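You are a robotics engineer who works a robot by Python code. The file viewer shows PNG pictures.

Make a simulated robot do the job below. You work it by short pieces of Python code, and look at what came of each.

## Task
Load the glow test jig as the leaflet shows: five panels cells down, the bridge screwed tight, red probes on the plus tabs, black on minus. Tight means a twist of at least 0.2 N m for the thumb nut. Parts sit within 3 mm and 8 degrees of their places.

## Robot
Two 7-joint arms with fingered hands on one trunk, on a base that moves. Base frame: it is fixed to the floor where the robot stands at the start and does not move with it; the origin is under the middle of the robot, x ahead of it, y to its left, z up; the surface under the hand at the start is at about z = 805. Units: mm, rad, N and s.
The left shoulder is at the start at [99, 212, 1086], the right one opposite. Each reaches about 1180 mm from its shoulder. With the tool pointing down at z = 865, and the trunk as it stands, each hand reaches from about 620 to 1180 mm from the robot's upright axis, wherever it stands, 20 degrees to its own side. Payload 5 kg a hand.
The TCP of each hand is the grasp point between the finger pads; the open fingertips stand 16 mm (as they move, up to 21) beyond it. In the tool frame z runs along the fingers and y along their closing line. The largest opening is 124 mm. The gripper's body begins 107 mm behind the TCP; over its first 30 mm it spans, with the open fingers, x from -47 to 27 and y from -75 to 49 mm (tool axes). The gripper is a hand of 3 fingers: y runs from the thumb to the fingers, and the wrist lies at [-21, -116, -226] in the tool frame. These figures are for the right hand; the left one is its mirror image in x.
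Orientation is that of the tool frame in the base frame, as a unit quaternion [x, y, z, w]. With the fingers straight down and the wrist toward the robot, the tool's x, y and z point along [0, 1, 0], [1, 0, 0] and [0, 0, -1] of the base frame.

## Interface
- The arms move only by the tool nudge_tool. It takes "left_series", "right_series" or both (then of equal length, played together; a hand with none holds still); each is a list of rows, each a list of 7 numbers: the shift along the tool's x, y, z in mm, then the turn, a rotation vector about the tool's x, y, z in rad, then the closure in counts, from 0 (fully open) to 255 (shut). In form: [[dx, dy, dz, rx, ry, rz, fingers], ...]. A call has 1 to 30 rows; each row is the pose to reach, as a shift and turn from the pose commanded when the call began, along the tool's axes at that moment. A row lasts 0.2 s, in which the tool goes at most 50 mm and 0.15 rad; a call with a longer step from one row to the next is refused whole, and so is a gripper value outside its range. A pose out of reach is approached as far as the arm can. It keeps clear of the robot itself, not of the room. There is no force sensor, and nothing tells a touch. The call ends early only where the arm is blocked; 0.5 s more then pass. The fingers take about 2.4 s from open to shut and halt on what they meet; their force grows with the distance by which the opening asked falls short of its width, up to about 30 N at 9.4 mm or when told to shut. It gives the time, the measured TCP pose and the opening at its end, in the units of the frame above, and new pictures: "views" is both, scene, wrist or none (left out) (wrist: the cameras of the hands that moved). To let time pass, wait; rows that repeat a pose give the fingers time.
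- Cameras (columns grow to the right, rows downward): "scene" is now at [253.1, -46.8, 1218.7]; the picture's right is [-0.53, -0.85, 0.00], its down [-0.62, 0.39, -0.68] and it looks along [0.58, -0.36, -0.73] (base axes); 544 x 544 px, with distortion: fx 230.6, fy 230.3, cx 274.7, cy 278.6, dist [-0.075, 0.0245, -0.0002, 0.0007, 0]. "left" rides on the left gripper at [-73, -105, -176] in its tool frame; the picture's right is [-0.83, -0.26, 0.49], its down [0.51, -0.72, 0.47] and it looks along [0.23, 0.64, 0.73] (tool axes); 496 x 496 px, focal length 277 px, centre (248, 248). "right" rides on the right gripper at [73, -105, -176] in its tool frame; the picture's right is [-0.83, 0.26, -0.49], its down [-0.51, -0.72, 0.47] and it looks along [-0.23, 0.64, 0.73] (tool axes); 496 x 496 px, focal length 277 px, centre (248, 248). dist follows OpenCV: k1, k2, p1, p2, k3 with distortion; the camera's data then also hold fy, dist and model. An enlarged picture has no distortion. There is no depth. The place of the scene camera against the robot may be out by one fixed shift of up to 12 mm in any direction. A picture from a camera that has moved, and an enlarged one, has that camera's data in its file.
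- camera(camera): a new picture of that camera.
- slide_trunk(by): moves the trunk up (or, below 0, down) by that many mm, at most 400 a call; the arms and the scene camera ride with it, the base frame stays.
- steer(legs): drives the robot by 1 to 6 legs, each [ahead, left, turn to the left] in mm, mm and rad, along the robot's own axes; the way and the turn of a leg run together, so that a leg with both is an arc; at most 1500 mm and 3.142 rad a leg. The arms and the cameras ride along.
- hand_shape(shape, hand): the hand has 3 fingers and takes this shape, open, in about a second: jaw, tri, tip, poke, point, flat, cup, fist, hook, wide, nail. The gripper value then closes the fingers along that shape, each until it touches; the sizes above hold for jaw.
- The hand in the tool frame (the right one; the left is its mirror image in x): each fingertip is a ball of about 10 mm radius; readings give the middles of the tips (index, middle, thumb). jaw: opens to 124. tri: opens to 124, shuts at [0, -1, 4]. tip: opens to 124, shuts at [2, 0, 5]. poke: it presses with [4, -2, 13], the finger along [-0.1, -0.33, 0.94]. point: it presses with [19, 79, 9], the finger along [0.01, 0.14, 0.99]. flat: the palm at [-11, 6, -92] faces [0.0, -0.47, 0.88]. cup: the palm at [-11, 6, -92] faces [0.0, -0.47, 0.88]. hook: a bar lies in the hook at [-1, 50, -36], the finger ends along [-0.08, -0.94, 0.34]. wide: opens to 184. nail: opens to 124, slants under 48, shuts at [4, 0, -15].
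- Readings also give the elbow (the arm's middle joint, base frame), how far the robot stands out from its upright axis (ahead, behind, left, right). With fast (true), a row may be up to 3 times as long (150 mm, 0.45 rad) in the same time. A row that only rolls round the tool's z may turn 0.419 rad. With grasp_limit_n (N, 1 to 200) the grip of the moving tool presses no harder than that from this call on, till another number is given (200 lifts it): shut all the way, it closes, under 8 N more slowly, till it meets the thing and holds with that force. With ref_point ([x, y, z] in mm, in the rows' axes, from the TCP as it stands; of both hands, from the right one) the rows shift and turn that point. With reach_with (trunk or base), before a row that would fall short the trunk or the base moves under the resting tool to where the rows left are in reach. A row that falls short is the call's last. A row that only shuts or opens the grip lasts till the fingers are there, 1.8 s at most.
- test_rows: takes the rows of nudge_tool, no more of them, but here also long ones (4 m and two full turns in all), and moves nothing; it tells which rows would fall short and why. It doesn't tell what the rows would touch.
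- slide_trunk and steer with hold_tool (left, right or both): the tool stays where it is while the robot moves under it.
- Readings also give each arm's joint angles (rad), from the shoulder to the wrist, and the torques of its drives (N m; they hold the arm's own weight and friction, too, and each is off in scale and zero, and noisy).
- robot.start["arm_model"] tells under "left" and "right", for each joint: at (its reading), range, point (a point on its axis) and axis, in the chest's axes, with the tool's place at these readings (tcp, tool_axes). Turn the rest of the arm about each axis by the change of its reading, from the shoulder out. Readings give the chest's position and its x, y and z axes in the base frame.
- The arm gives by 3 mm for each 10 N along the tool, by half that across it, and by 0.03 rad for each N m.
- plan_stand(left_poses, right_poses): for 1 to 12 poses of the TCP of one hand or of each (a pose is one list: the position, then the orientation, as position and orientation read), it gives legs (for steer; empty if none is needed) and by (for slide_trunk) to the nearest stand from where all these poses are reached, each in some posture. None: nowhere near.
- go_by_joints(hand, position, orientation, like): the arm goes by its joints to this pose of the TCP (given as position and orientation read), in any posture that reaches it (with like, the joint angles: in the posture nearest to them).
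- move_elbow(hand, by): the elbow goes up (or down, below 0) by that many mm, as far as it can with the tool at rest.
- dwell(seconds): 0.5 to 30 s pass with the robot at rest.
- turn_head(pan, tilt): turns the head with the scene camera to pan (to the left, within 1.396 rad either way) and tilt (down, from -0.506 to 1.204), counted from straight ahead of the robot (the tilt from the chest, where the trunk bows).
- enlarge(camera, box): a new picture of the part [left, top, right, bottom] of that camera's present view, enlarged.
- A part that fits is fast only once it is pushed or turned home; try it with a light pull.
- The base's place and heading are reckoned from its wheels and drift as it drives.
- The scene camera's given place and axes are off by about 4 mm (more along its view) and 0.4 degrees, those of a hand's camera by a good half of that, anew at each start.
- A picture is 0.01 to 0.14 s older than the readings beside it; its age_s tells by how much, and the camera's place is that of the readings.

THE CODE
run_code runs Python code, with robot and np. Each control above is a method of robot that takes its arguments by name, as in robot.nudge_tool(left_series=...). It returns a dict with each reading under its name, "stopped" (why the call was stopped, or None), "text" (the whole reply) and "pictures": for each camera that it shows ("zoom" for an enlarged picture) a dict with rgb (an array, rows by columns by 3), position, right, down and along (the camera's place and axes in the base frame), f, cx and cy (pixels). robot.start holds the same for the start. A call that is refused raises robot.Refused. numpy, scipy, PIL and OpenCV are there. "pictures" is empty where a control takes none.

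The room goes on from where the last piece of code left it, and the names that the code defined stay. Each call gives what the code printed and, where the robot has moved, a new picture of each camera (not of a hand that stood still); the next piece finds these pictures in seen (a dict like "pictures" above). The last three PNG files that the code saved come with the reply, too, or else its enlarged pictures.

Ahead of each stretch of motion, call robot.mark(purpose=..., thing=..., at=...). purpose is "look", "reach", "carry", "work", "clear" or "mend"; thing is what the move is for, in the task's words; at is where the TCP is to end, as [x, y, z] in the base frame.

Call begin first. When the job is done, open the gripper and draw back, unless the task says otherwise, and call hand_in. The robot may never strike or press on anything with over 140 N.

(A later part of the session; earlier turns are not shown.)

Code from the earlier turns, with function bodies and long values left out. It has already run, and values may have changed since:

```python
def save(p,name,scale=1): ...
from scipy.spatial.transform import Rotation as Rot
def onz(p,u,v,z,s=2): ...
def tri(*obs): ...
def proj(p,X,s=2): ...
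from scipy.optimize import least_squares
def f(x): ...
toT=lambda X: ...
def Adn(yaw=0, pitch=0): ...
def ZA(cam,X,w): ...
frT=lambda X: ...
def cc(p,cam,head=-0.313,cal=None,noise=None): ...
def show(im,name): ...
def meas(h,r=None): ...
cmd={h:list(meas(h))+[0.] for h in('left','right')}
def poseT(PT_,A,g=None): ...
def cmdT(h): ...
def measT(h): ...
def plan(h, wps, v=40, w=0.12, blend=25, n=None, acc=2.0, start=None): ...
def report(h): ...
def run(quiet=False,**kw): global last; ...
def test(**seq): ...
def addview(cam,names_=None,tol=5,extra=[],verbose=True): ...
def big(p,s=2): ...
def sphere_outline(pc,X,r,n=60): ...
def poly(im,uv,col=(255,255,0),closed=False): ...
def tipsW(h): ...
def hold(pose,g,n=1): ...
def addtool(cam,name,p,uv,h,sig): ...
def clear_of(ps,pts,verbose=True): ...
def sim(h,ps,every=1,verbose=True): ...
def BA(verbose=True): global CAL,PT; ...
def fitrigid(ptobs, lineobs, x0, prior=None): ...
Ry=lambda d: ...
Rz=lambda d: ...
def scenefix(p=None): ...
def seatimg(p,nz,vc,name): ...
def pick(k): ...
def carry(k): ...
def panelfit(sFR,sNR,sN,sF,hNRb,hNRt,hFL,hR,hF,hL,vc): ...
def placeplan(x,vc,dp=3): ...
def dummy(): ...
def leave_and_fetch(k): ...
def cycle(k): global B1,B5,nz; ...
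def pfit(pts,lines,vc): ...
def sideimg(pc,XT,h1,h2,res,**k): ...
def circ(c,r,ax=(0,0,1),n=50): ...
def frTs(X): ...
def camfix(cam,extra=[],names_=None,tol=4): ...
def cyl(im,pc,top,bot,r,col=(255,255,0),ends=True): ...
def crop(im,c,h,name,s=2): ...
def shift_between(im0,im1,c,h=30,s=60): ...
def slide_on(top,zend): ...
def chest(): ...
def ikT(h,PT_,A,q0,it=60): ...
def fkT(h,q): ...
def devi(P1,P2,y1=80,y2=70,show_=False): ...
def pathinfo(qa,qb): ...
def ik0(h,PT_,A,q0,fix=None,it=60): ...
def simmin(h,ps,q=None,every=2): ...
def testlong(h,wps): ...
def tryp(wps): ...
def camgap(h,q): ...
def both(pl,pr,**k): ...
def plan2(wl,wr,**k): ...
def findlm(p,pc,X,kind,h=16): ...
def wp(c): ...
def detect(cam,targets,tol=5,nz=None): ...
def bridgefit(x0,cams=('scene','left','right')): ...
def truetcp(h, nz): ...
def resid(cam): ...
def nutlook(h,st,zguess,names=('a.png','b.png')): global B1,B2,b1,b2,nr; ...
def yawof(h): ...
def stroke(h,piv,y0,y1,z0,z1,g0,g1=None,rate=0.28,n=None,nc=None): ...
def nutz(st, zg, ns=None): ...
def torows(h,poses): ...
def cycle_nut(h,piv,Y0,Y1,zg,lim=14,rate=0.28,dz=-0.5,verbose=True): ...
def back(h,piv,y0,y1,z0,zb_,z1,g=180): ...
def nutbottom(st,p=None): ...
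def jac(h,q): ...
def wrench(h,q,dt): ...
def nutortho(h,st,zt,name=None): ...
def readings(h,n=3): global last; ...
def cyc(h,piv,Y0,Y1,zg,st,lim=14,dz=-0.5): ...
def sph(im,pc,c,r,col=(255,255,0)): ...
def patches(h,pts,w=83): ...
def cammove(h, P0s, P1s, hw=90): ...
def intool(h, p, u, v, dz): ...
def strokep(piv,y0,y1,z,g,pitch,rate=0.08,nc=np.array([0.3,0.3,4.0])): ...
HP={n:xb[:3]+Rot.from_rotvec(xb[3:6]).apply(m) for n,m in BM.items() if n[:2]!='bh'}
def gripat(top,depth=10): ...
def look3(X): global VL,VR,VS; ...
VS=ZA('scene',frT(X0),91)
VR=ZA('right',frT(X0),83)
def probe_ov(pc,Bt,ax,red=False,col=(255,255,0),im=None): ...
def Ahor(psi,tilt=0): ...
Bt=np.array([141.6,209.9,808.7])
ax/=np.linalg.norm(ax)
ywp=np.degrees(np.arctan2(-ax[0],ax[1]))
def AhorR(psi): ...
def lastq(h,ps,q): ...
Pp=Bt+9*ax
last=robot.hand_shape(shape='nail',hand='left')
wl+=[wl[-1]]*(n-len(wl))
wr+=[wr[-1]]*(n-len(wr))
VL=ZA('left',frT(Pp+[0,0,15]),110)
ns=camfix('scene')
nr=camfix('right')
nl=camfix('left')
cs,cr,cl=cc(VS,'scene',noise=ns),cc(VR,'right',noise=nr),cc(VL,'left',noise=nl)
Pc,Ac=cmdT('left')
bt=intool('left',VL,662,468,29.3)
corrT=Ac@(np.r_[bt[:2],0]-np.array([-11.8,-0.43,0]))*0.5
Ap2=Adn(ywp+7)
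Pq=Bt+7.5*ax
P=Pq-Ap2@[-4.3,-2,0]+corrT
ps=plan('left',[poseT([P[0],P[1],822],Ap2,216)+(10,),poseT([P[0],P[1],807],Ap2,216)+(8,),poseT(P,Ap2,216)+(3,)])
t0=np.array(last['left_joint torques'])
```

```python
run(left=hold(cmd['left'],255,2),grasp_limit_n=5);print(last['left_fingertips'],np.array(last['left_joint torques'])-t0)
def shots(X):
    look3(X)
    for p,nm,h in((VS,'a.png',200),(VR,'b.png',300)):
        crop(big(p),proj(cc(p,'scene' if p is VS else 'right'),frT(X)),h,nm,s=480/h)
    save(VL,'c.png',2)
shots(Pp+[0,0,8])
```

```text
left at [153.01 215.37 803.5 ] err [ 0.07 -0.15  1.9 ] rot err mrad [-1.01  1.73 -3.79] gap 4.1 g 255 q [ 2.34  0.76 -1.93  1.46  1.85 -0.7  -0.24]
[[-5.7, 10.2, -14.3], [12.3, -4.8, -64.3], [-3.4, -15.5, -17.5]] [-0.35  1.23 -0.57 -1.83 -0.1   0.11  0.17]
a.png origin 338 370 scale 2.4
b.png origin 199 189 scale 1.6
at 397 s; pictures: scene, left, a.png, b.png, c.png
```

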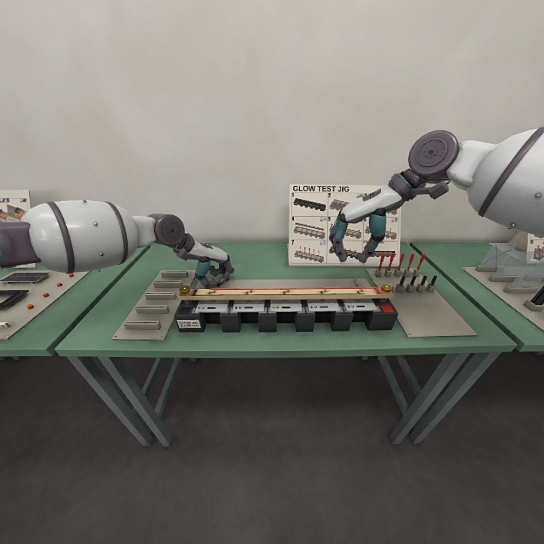

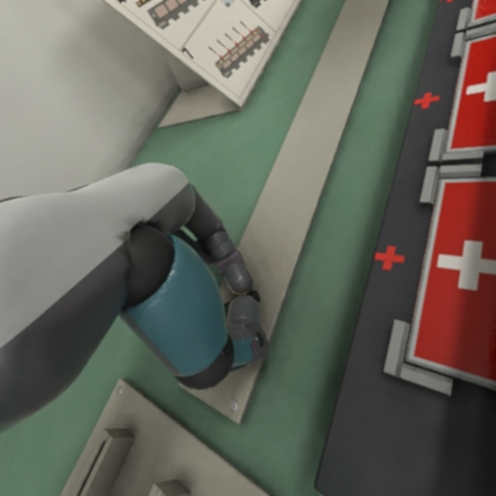

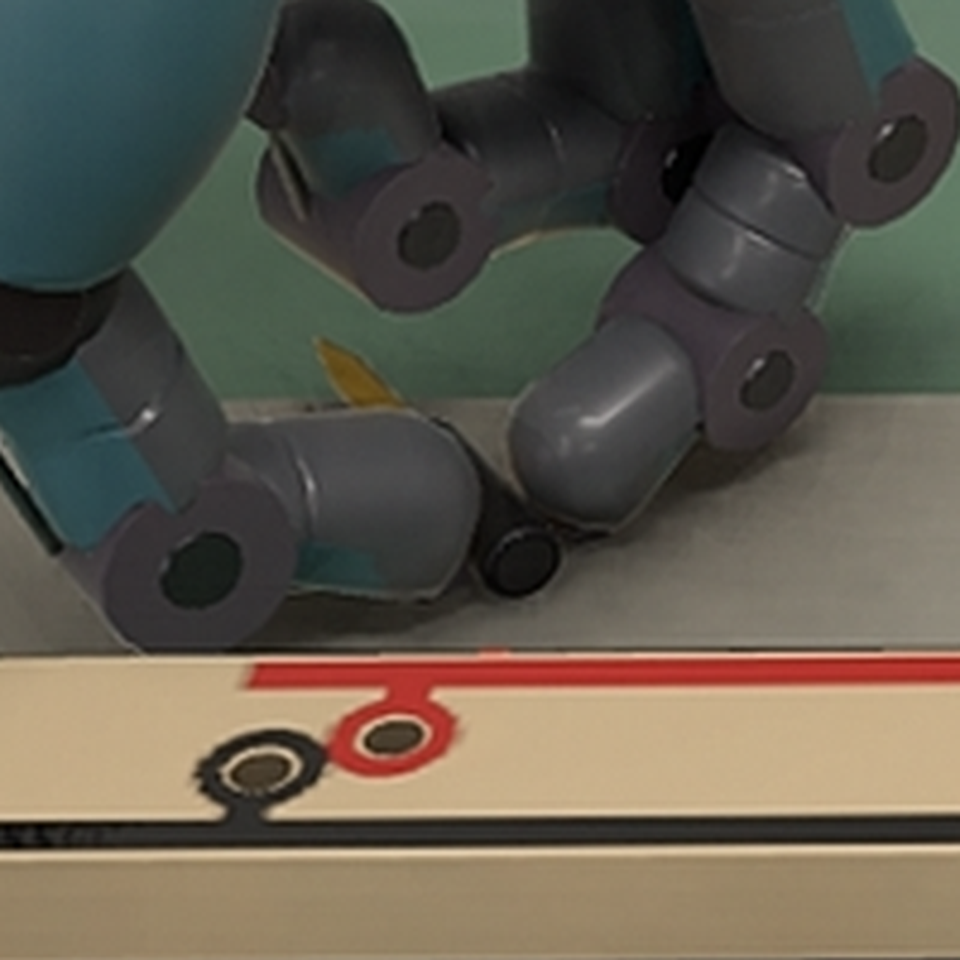

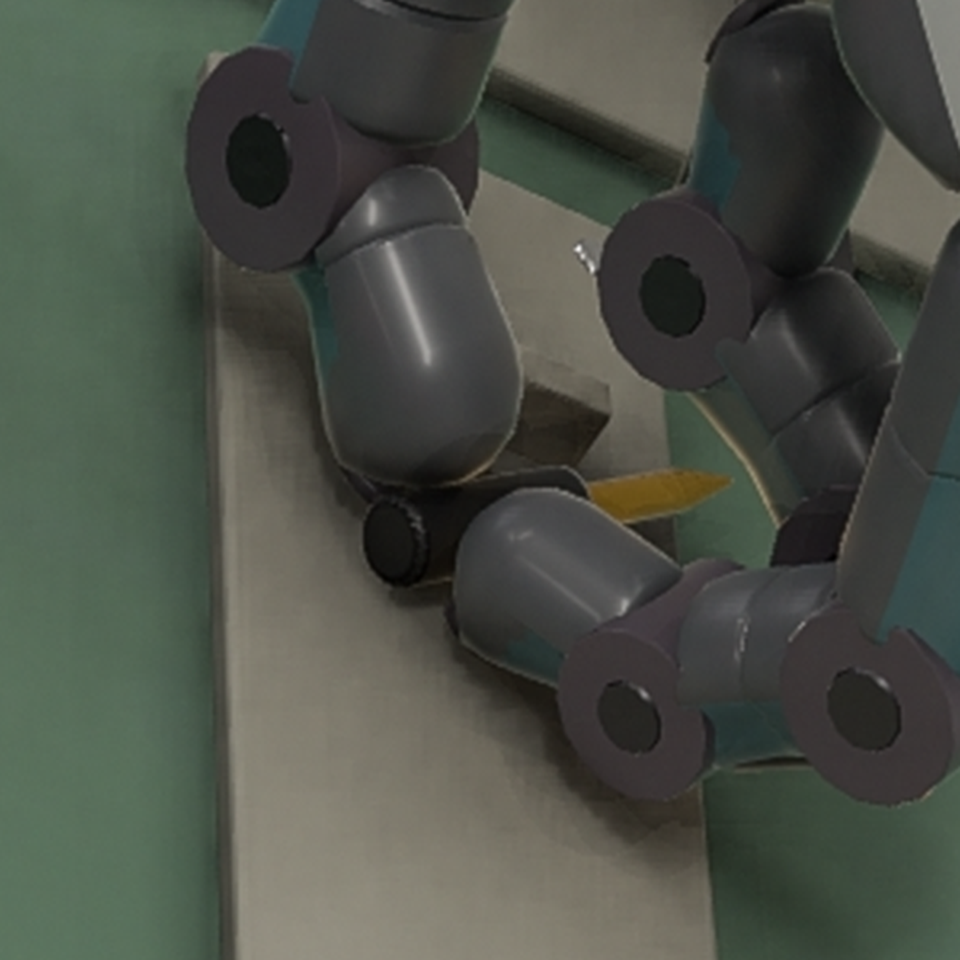

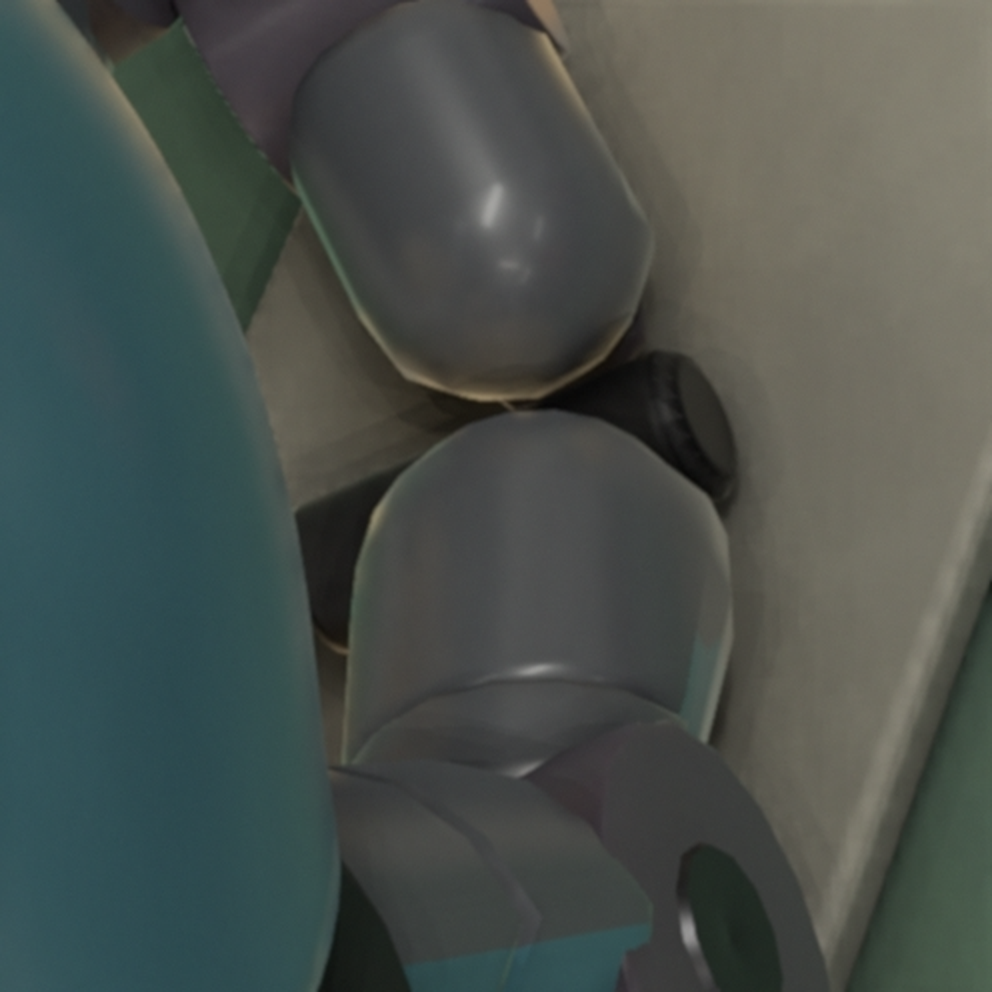

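```python
run(left=hold(cmd['left'],255,3),grasp_limit_n=11);print(last['left_fingertips'],np.array(last['left_joint torques'])-t0)
shots(Pp+[0,0,8])
```

```text
left at [152.91 215.34 803.6 ] err [-0.03 -0.18  2.  ] rot err mrad [-1.01  1.73 -3.79] gap 3.3 g 255 q [ 2.34  0.76 -1.93  1.46  1.85 -0.7  -0.24]
[[-5.7, 10.2, -14.3], [13.4, -3.3, -68.4], [-3.4, -15.5, -17.5]] [-1.46  0.52  1.6  -0.28 -0.26  0.03 -0.03]
a.png origin 338 370 scale 2.4
b.png origin 199 189 scale 1.6
at 398 s; pictures: scene, a.png, b.png, c.png
```

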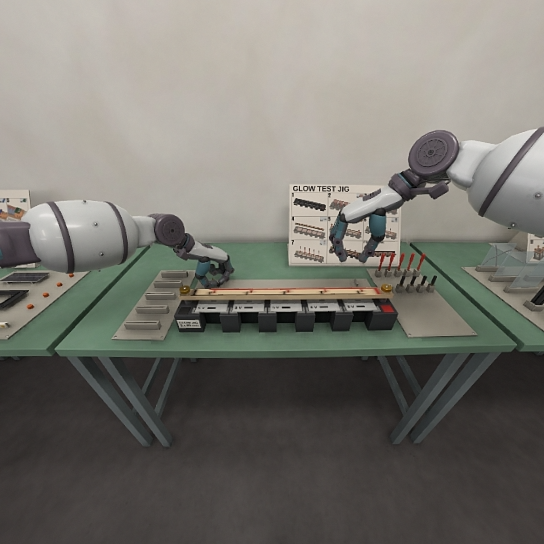

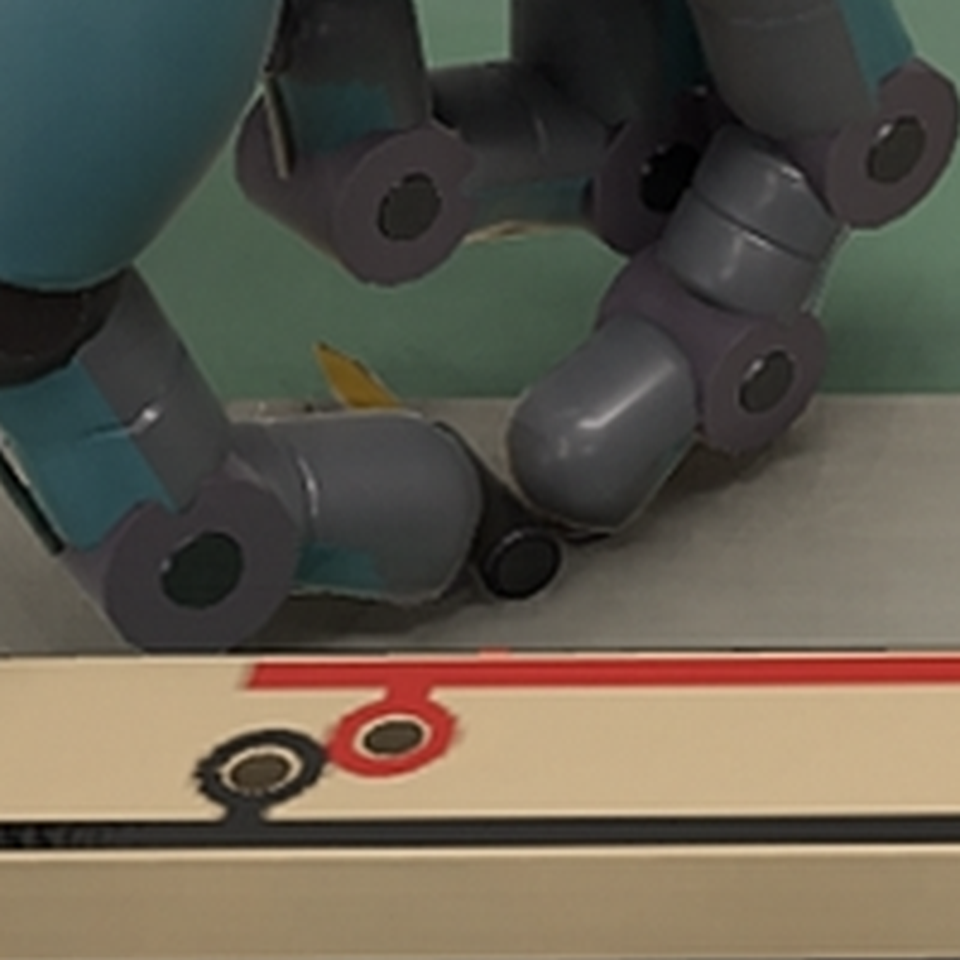

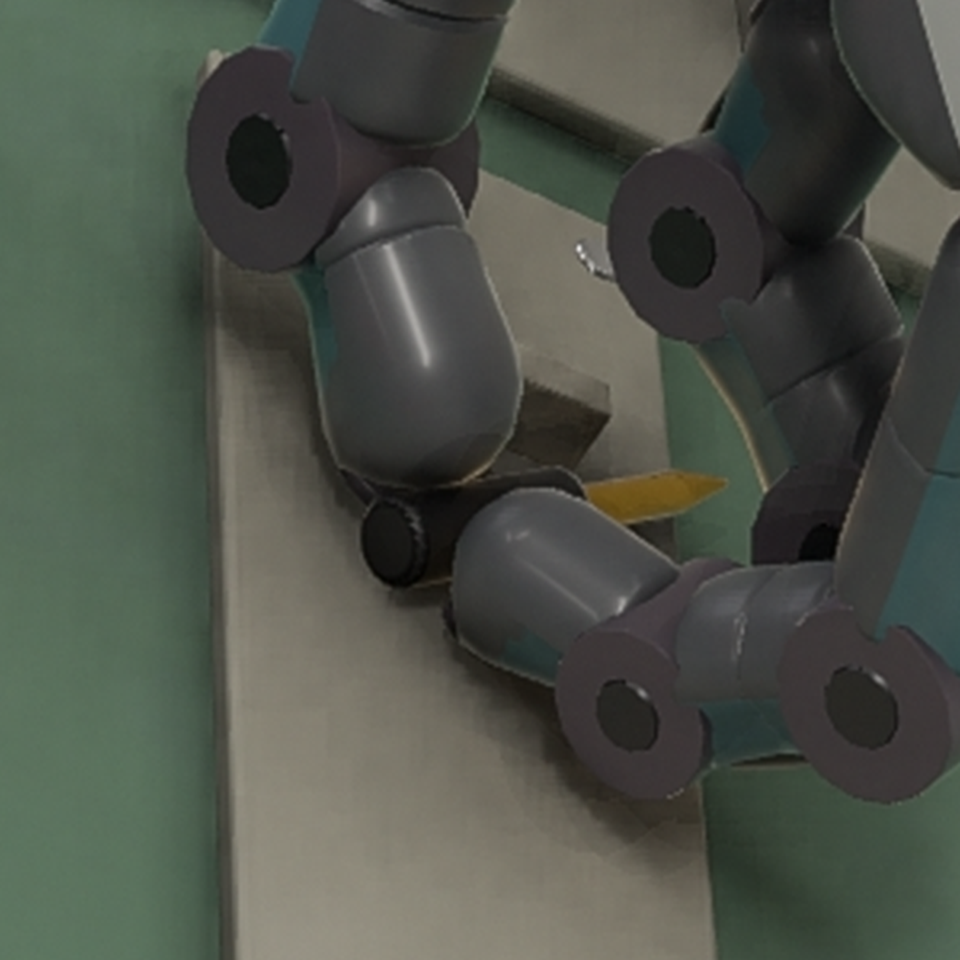

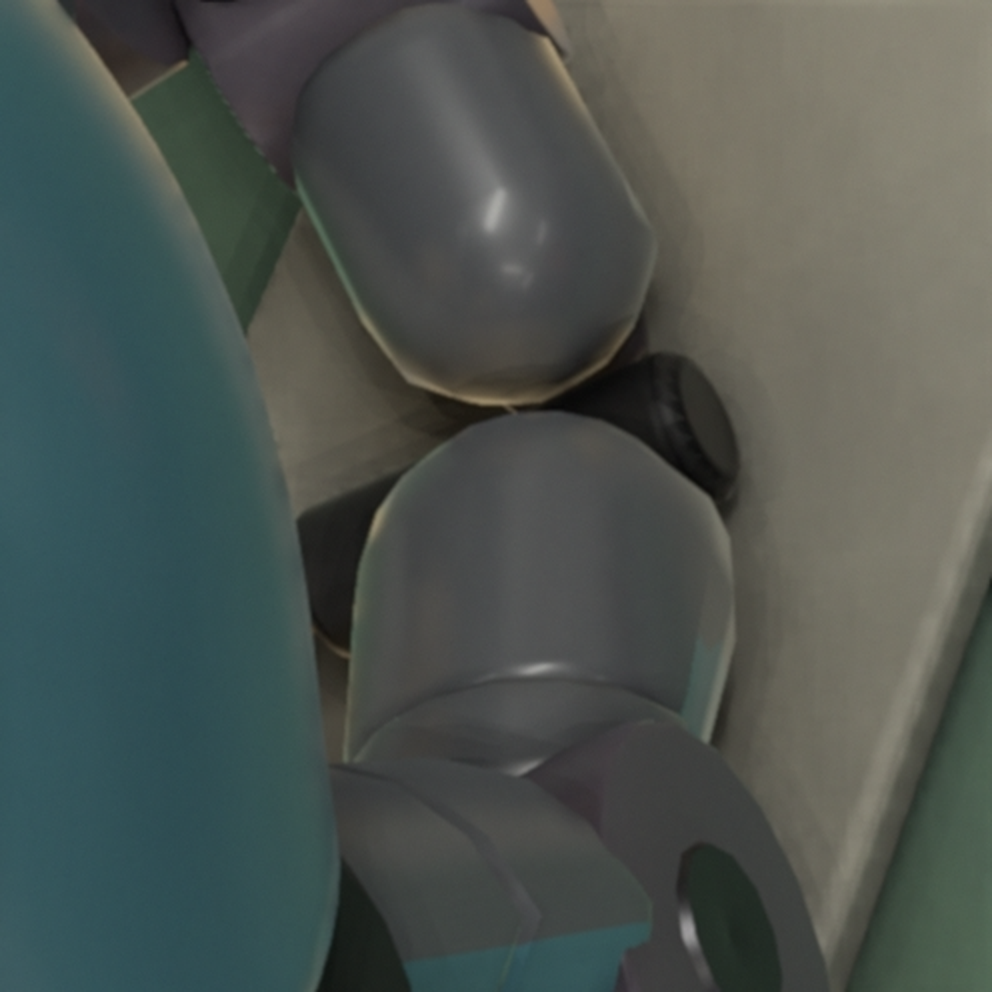

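```python
c=cmdT('left')[0]
run(left=[poseT(c+[0,0,d],Ap2,255) for d in(2.5,7,12,15)],grasp_limit_n=8);print(last['left_fingertips'])
shots(Pp+[0,0,18])
```

```text
left at [153.59 214.19 817.8 ] err [ 0.65 -1.32  1.2 ] rot err mrad [-1.73 -1.01 -3.79] gap 3.0 g 255 q [ 2.35  0.77 -1.91  1.46  1.86 -0.72 -0.24]
[[-5.7, 10.2, -14.3], [12.9, -4.5, -67.0], [-2.8, -14.5, -15.9]]
a.png origin 333 376 scale 2.4
b.png origin 192 195 scale 1.6
at 399 s; pictures: scene, left, a.png, b.png, c.png
```

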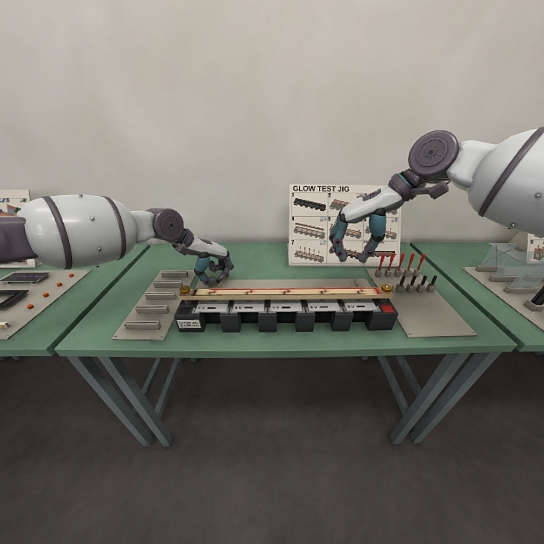

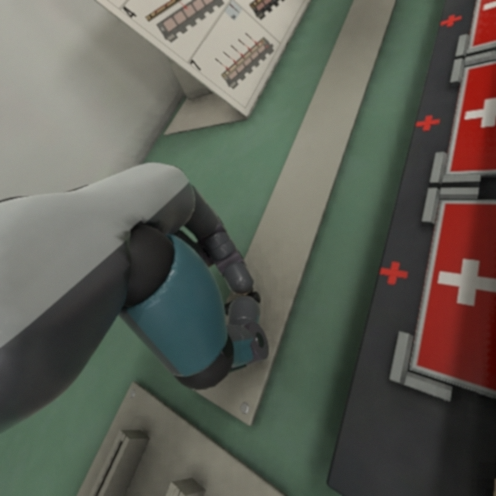

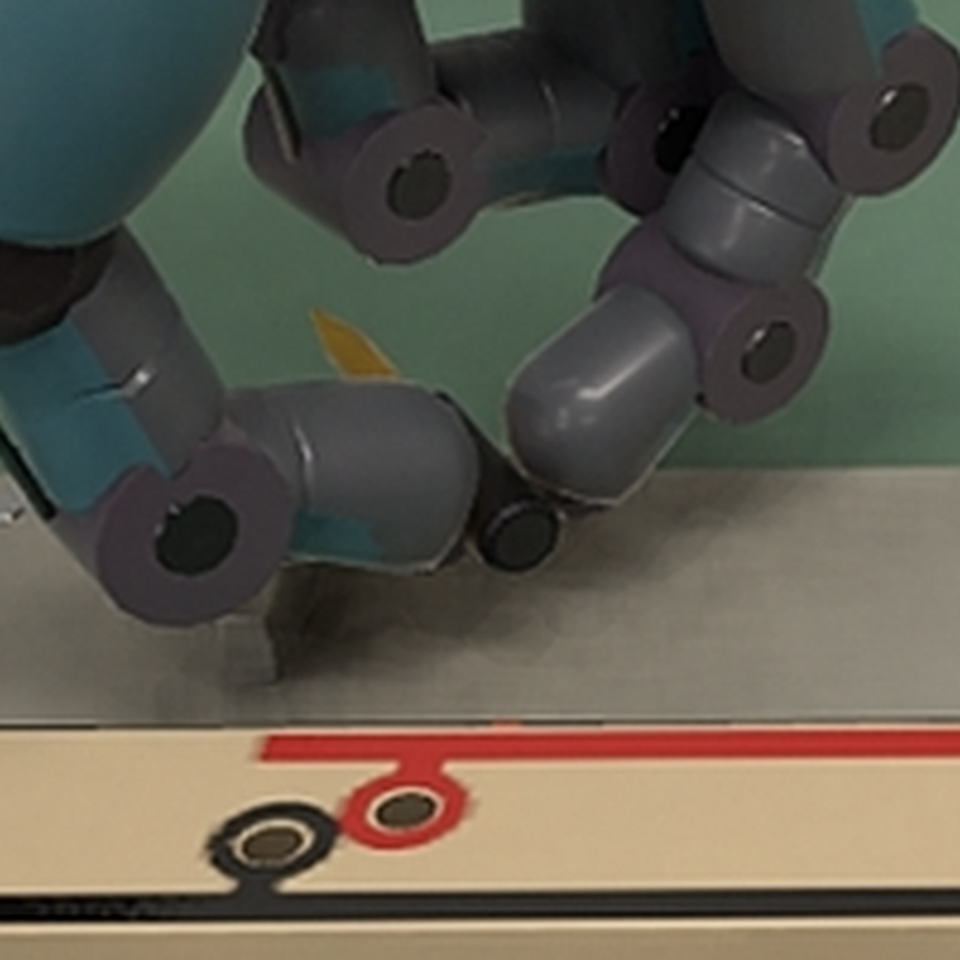

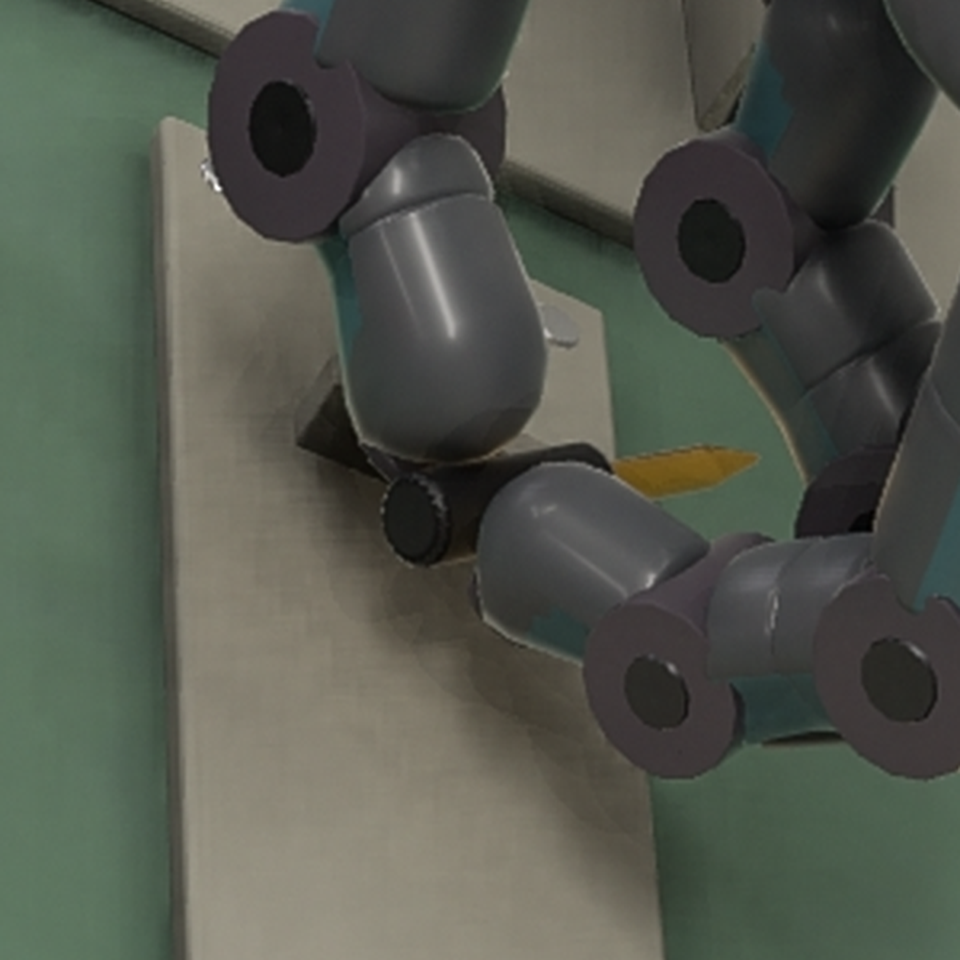

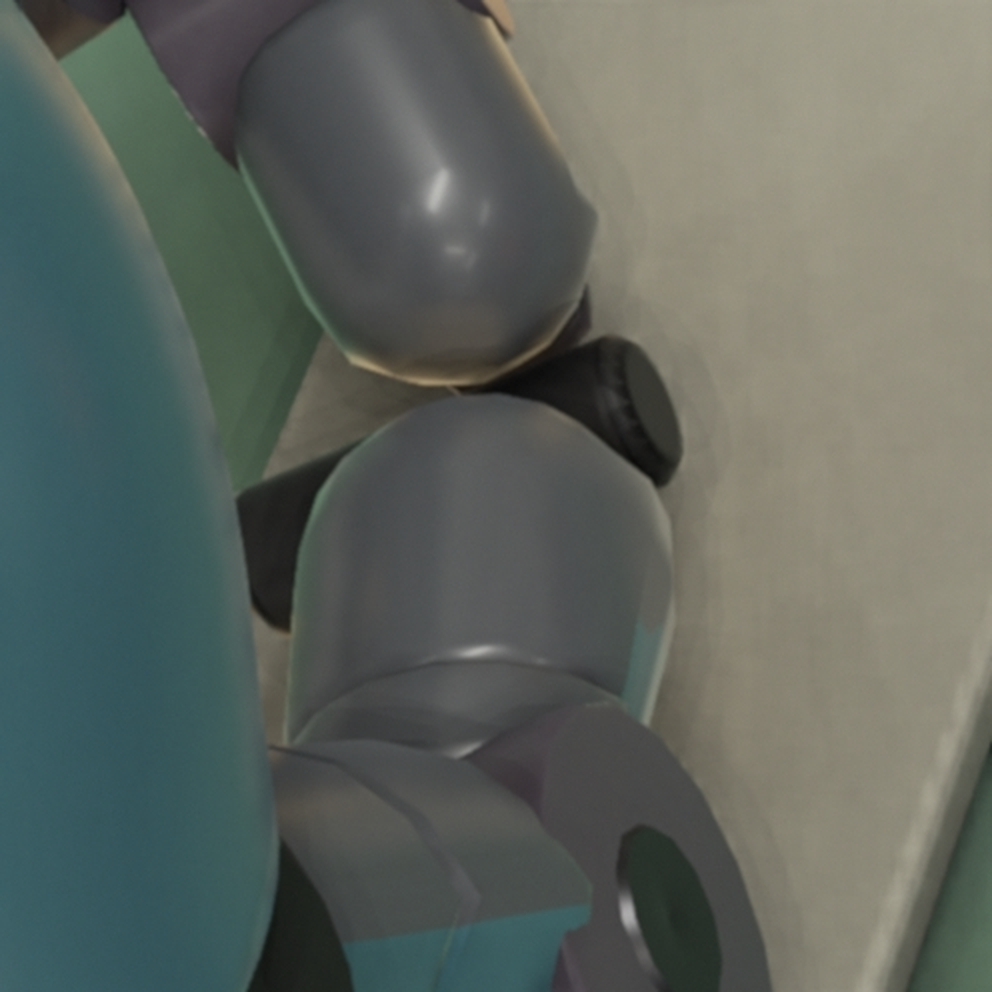

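```python
ns=camfix('scene');nr=camfix('right')
cs,cr=cc(VS,'scene',noise=ns),cc(VR,'right',noise=nr);Pc,Ac=cmdT('left')
Xb,e1=tri((cs,333+522/2.4,376+537/2.4),(cr,192+409/1.6,195+521/1.6));Xt,e2=tri((cs,333+314/2.4,376+310/2.4),(cr,192+759/1.6,195+457/1.6))
bT,tT=Ac.T@(toT(Xb)-Pc),Ac.T@(toT(Xt)-Pc);aT=(tT-bT)/np.linalg.norm(tT-bT);print(bT,tT,aT,np.linalg.norm(tT-bT),e1,e2)
def upright(psi,aT):
    A0=Ahor(psi);R=Rot.align_vectors([[1,0,0]],[aT])[0].as_matrix();return A0@R
def carry(hn,psi,zt=899):
    A1=upright(psi,aT);P1=np.r_[HP[hn][:2],zt]-A1@tT
    Am=Rot.from_rotvec(Rot.from_matrix(A1@Ap2.T).as_rotvec()*0.25).as_matrix()@Ap2
    return plan('left',[poseT(Pc+[0,0,75],Ap2,255)+(20,),poseT([100,170,985],Am,255)+(30,),poseT(P1+[0,0,35],A1,255)+(30,),poseT(P1,A1,255)+(12,)],w=0.12)
for hn,psi in(('b3',-35),('b3',-45),('b4',-35),('b2',-35)):
    ps=carry(hn,psi);print(hn,psi,len(ps));test(left=ps)
```

```text
scene 6 lm; nz [-0.07  0.08 -0.04 -0.28 -0.39  0.07] max res 0.4
right 11 lm; nz [-0.06 -0.15 -0.15  0.74 -0.03  1.11] max res 2.0
[-11.74  -3.18  -6.38] [45.09  3.49 -7.9 ] [ 0.99  0.12 -0.03] 57.24161596603387 [0. 0.] [0.35 0.35]
b3 -35 28
every row is in reach
left fingertips at the last pose, as now bent (base frame): [[589.0, -311.0, 949.0], [544.0, -279.0, 930.0], [568.0, -325.0, 949.0]]
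b3 -45 27
every row is in reach
left fingertips at the last pose, as now bent (base frame): [[591.0, -312.0, 949.0], [553.0, -273.0, 930.0], [568.0, -322.0, 949.0]]
b4 -35 28
every row is in reach
left fingertips at the last pose, as now bent (base frame): [[560.0, -401.0, 949.0], [515.0, -370.0, 930.0], [539.0, -415.0, 949.0]]
b2 -35 28
every row is in reach
left fingertips at the last pose, as now bent (base frame): [[618.0, -220.0, 949.0], [573.0, -189.0, 930.0], [597.0, -234.0, 949.0]]
at 399 s; pictures: scene, 2146_zoom.png, 2147_zoom.png, 2148_zoom.png
```

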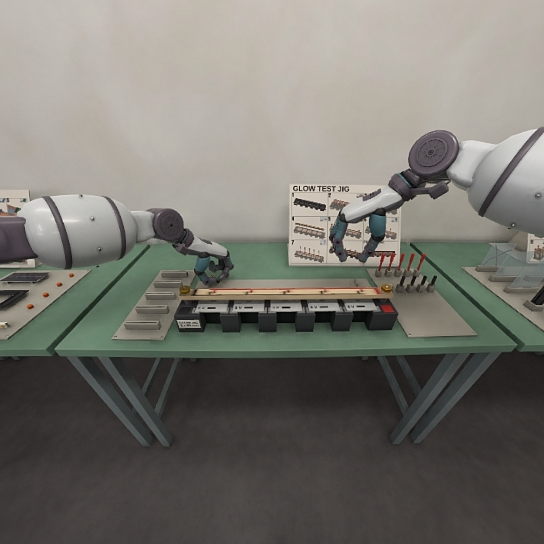

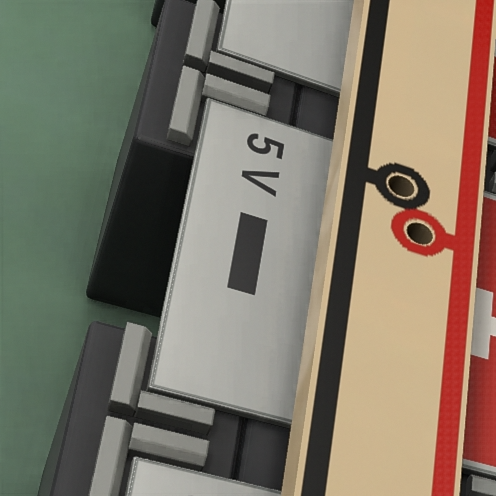

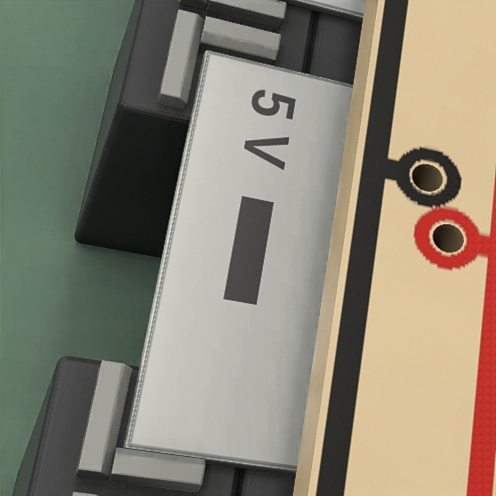

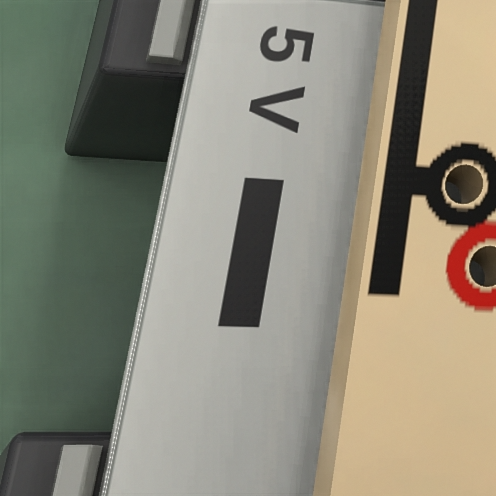

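```python
for hn,psi in(('b3',-25),('b2',-25)):
    ps=carry(hn,psi);dn=[(ps[-1][0]-[0,0,26],ps[-1][1],255)];print(hn,psi,len(ps));test(left=(ps+dn)[-30:] if len(ps)<30 else ps)
ps=carry('b3',-25);q=np.array(last['left_joint angles'])
hp=np.array([[47,-75,-107],[47,49,-107],[-27,-75,-107],[47,-75,-137],[21,-116,-226],[26,48,-62],[0,-60,-60],[-12,70,-35]]+[list(tT)])
for i,(P,A,g) in enumerate(ps):
    q,w,e=lastq('left',ps[max(0,i-1):i+1],q);pts=toT(P+hp@A.T);k=pts[:,2].argmin()
    if i%2==0 or i==len(ps)-1: print(toT(P).round(),'low',k,pts[k].round(),'elbow',fkT('left',q)[2].round(),'wrist',fkT('left',q)[3].round(),q.round(2))
```

```text
b3 -25 29
every row is in reach
left fingertips at the last pose, as now bent (base frame): [[587.0, -310.0, 923.0], [537.0, -287.0, 904.0], [568.0, -327.0, 923.0]]
b2 -25 29
every row is in reach
left fingertips at the last pose, as now bent (base frame): [[615.0, -220.0, 923.0], [566.0, -196.0, 904.0], [597.0, -237.0, 923.0]]
[153. 216. 822.] low 8 [188. 244. 830.] elbow [-273.  553. 1136.] wrist [  90.  315. 1047.] [ 2.36  0.77 -1.91  1.46  1.86 -0.72 -0.23]
[153. 216. 856.] low 8 [188. 244. 864.] elbow [-276.  555. 1150.] wrist [  90.  315. 1082.] [ 2.4   0.77 -1.9   1.47  1.87 -0.77 -0.23]
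[149. 212. 895.] low 8 [183. 242. 902.] elbow [-285.  561. 1165.] wrist [  82.  317. 1117.] [ 2.44  0.79 -1.88  1.49  1.89 -0.78 -0.18]
[130. 196. 932.] low 8 [160. 230. 935.] elbow [-312.  588. 1174.] wrist [  43.  325. 1133.] [ 2.49  0.87 -1.89  1.62  1.84 -0.66  0.07]
[109. 178. 969.] low 8 [133. 216. 965.] elbow [-340.  610. 1185.] wrist [  -3.  326. 1143.] [ 2.55  0.93 -1.93  1.76  1.69 -0.52  0.43]
[ 93. 157. 985.] low 8 [111. 198. 974.] elbow [-358.  625. 1182.] wrist [ -46.  316. 1128.] [ 2.57  0.98 -1.96  1.89  1.29 -0.4   1.  ]
[ 80. 136. 984.] low 8 [ 93. 176. 966.] elbow [-363.  637. 1124.] wrist [ -85.  294. 1095.] [ 2.35  1.03 -1.74  2.01  0.76 -0.49  1.6 ]
[ 68. 114. 983.] low 8 [ 74. 152. 958.] elbow [-360.  636. 1068.] wrist [-123.  262. 1063.] [ 2.12  1.03 -1.53  2.11  0.38 -0.66  2.02]
[ 55.  92. 982.] low 8 [ 57. 125. 951.] elbow [-347.  621. 1022.] wrist [-158.  221. 1034.] [ 1.95  0.97 -1.42  2.19  0.12 -0.88  2.33]
[ 43.  70. 982.] low 8 [ 40.  97. 945.] elbow [-325.  592.  978.] wrist [-189.  172. 1008.] [ 1.83  0.88 -1.36  2.25 -0.06 -1.13  2.56]
[ 30.  48. 981.] low 8 [ 25.  67. 940.] elbow [-300.  548.  933.] wrist [-215.  117.  987.] [ 1.74  0.76 -1.33  2.27 -0.21 -1.38  2.72]
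[ 17.  26. 980.] low 8 [ 11.  37. 936.] elbow [-277.  489.  888.] wrist [-235.   56.  973.] [ 1.67  0.61 -1.31  2.25 -0.34 -1.62  2.84]
[  6.   7. 977.] low 1 [-69.  93. 924.] elbow [-263.  430.  853.] wrist [-248.    1.  963.] [ 1.62  0.47 -1.3   2.21 -0.45 -1.8   2.94]
[  4.   3. 956.] low 1 [-73.  87. 901.] elbow [-268.  422.  840.] wrist [-249.   -8.  943.] [ 1.59  0.45 -1.32  2.19 -0.5  -1.81  2.98]
[  4.   3. 944.] low 1 [-73.  87. 889.] elbow [-272.  424.  835.] wrist [-249.   -8.  931.] [ 1.57  0.45 -1.33  2.18 -0.51 -1.8   3.  ]
at 399 s; pictures: scene
```

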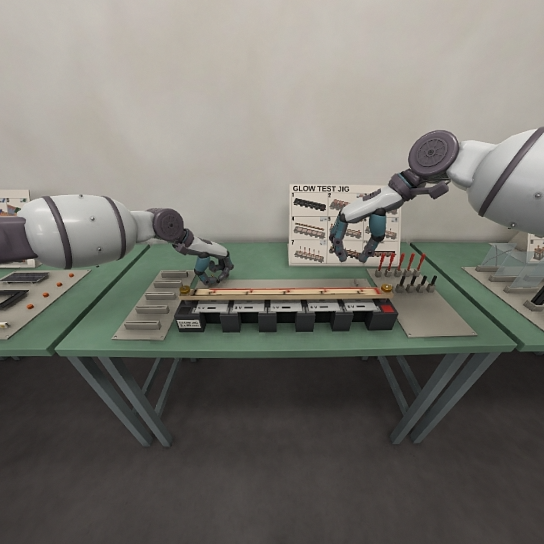

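```python
robot.mark(purpose='mend',thing='dropped black probe',at=list(ps[-1][0]))
run(left=ps,grasp_limit_n=8);print(last['left_fingertips'],toT(last['left_elbow']))
H=HP['b3'];look3(H+[0,0,28]);VR=ZA('right',frT(H+[0,0,28]),100);VL=ZA('left',frT(H+[0,0,28]),130)
save(VS,'a.png',2);save(VR,'b.png',2);save(VL,'c.png',2)
```

```text
left at [  2.88   2.45 944.1 ] err [-1.56 -1.04 -0.29] rot err mrad [ 1.16  2.   -2.93] gap 2.3 g 255 q [ 1.24  0.32 -0.99  2.18 -0.71 -1.59  2.69]
[[-5.9, 9.5, -14.0], [13.6, -3.5, -67.1], [-2.8, -14.5, -15.9]] [-356.78  365.52  717.1 ]
at 406 s; pictures: scene, left, a.png, b.png, c.png
```

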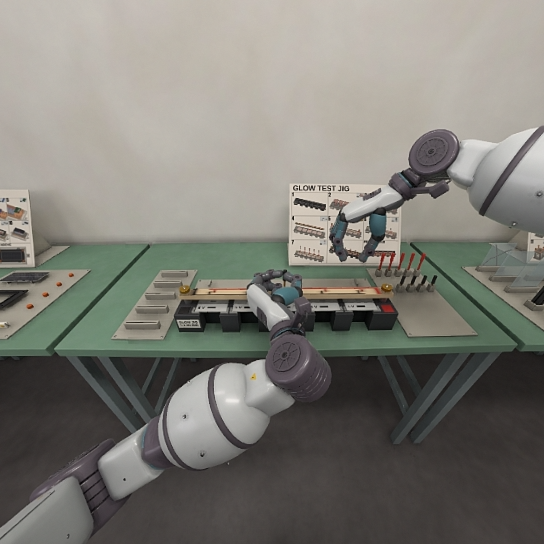

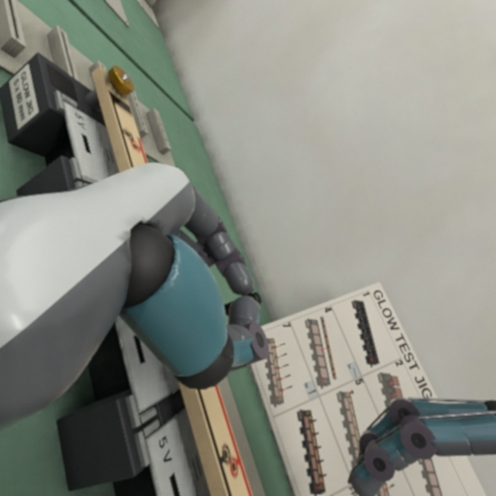

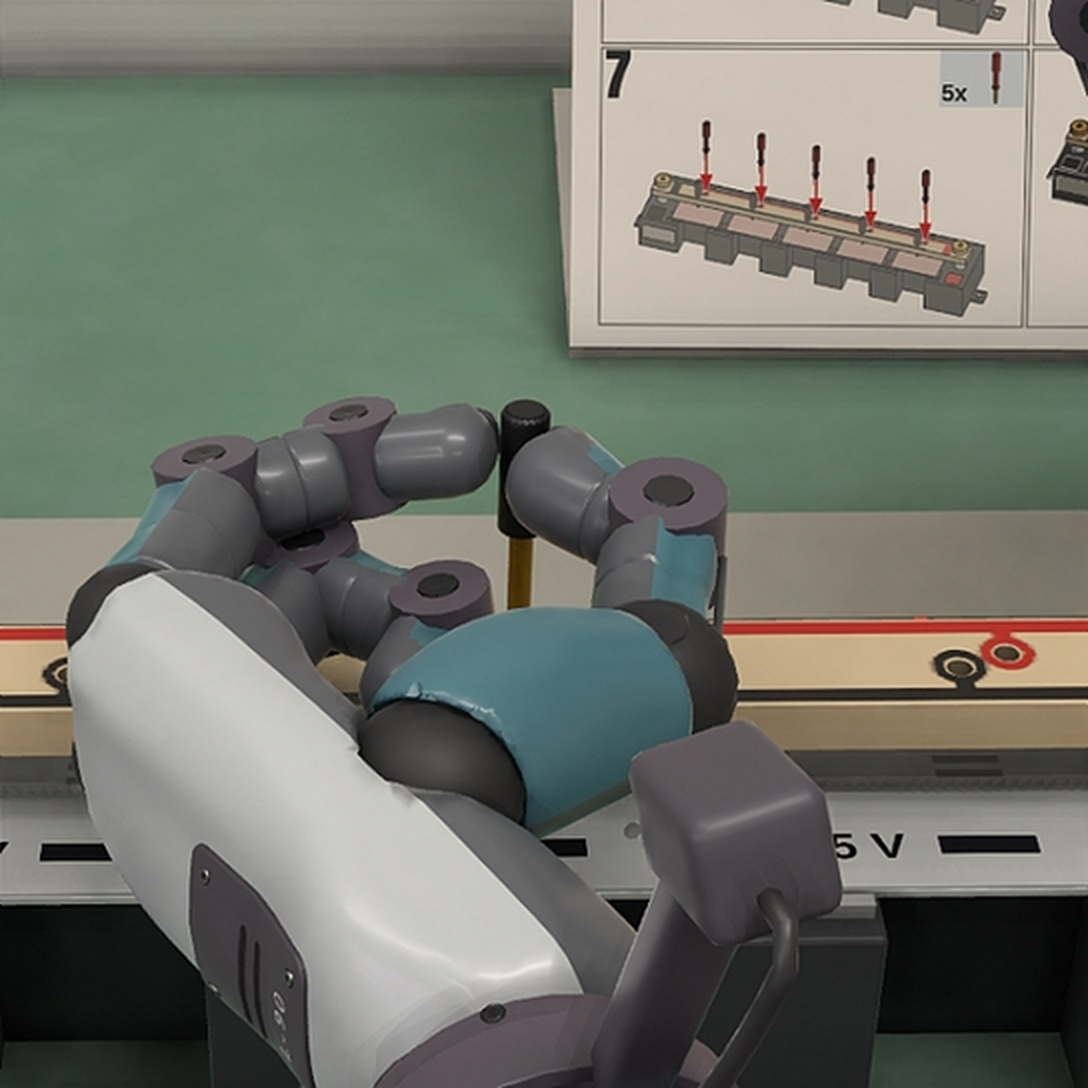

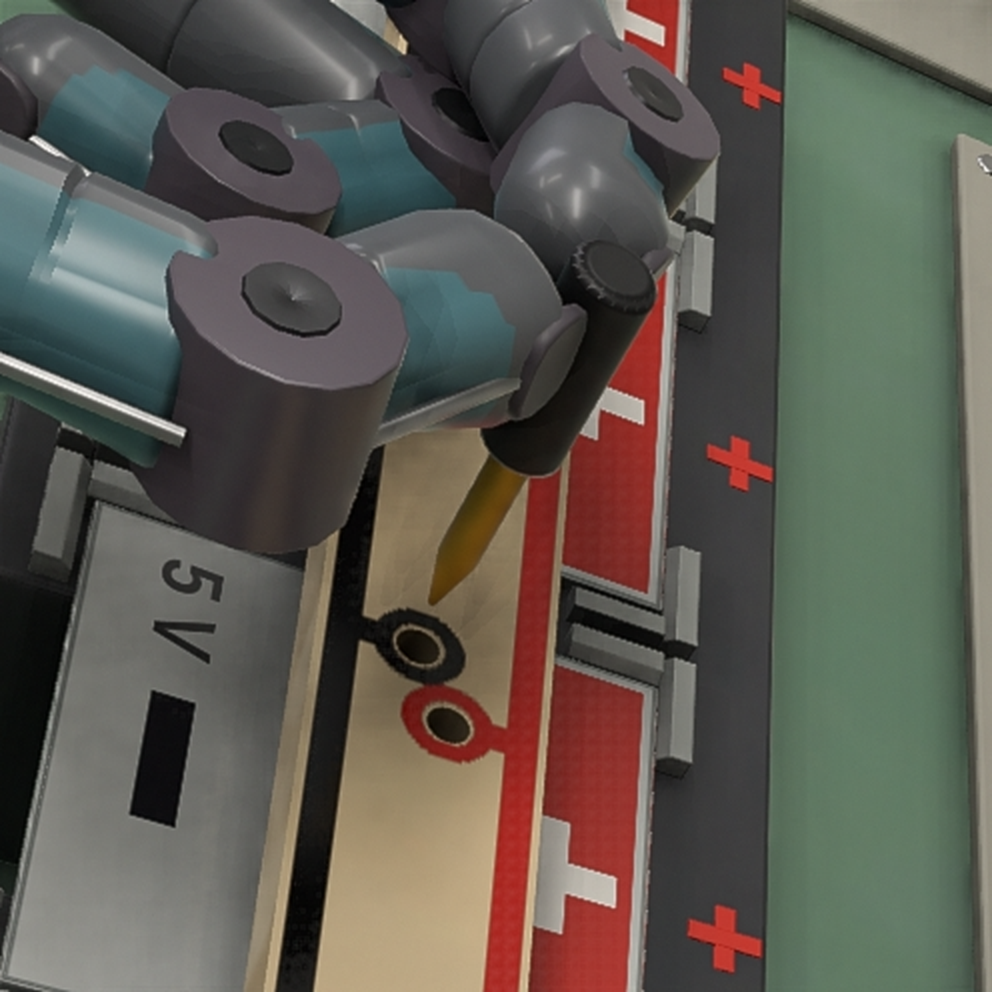

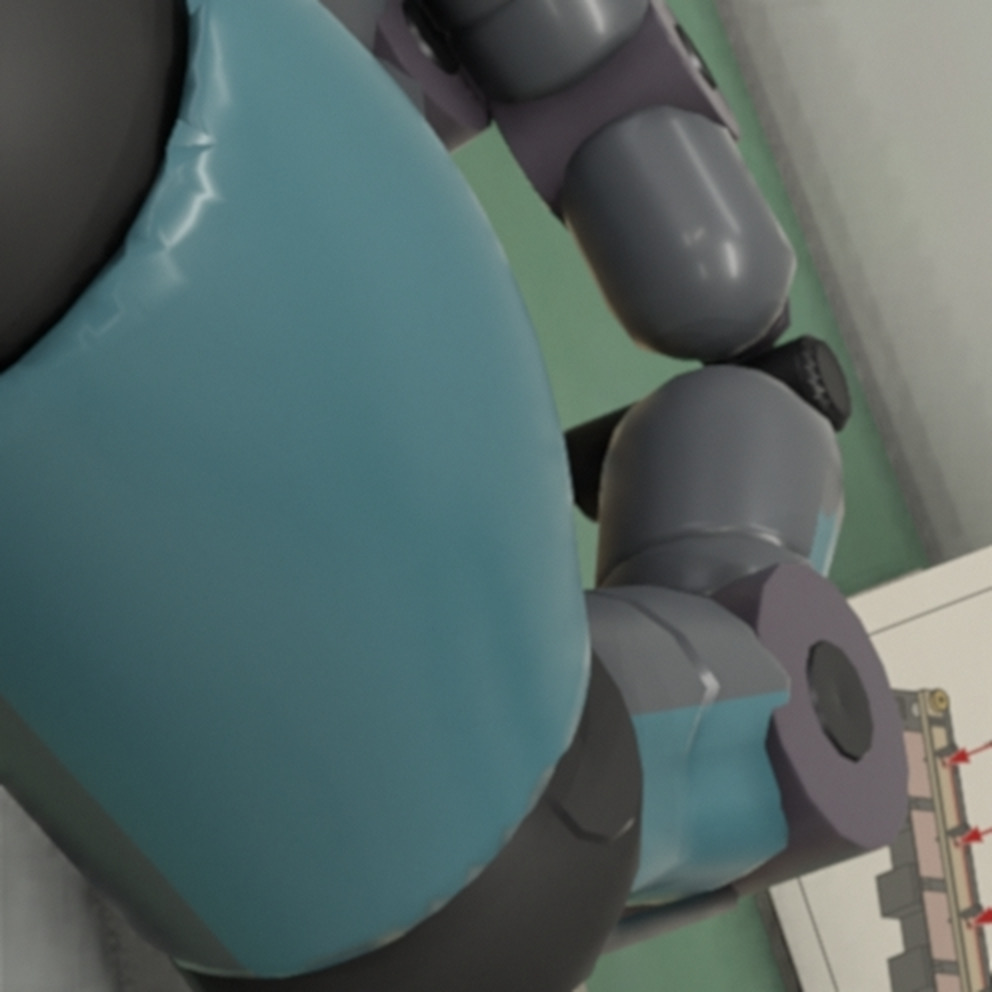

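```python
ns=camfix('scene');nr=camfix('right')
cs,cr=cc(VS,'scene',noise=ns),cc(VR,'right',noise=nr)
def fitprobe(obs,lines,x0,L=57.2):
    # obs: (camera,u,v,distance from the butt); lines: (camera,u,v) on the axis
    def un(x):
        a=np.array([x[3],x[4],-1.]);return x[:3],a/np.linalg.norm(a)
    def f(x):
        b,a=un(x);r=[]
        for pc,u,v,s in obs: r+=list(proj(pc,frT(b+s*a))-[u,v])
        for pc,u,v in lines:
            p0,p1=proj(pc,frT(b)),proj(pc,frT(b+L*a));d=(p1-p0)/np.linalg.norm(p1-p0);r.append(d[0]*(v-p0[1])-d[1]*(u-p0[0]))
        return np.array(r)
    s=least_squares(f,np.r_[x0,0,0]);b,a=un(s.x);print('butt',b.round(2),'tip',(b+L*a).round(2),'lean deg',np.degrees(s.x[3:]).round(2),'res',s.fun.round(1));return b,a
b_,a_=fitprobe([(cs,526,411,0),(cr,615,274,0),(cr,431,602,57.2)],[(cs,519.5,600),(cs,521,545)],H+[0,0,65])
print('hole by right',toT(onz(cr,420,646,890.9)),'model',H)
for pc,nm,h in((cs,'a.png',160),(cr,'b.png',240)):
    im=probe_ov(pc,b_,a_);poly(im,proj(pc,frTs(circ(H,2.8))),(0,255,255));crop(im,proj(pc,frT(H+[0,0,30])),h,nm,s=480/h)
```

```text
scene 4 lm; nz [-0.03  0.07 -0.14 -0.31 -0.43  0.09] max res 0.5
right 9 lm; nz [-0.09 -0.17 -0.05  0.83  0.06  1.01] max res 2.2
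butt [ -1.84   3.52 955.98] tip [ -3.44   4.78 898.82] lean deg [-1.6   1.26] res [ 1.5  1.2  0.8 -0.9 -0.3  0.7 -1.2  0. ]
hole by right [ -2.21   4.91 890.9 ] model [ -2.39   4.68 890.9 ]
a.png origin 358 397 scale 3.0
b.png origin 260 245 scale 2.0
at 406 s; pictures: a.png, b.png
```

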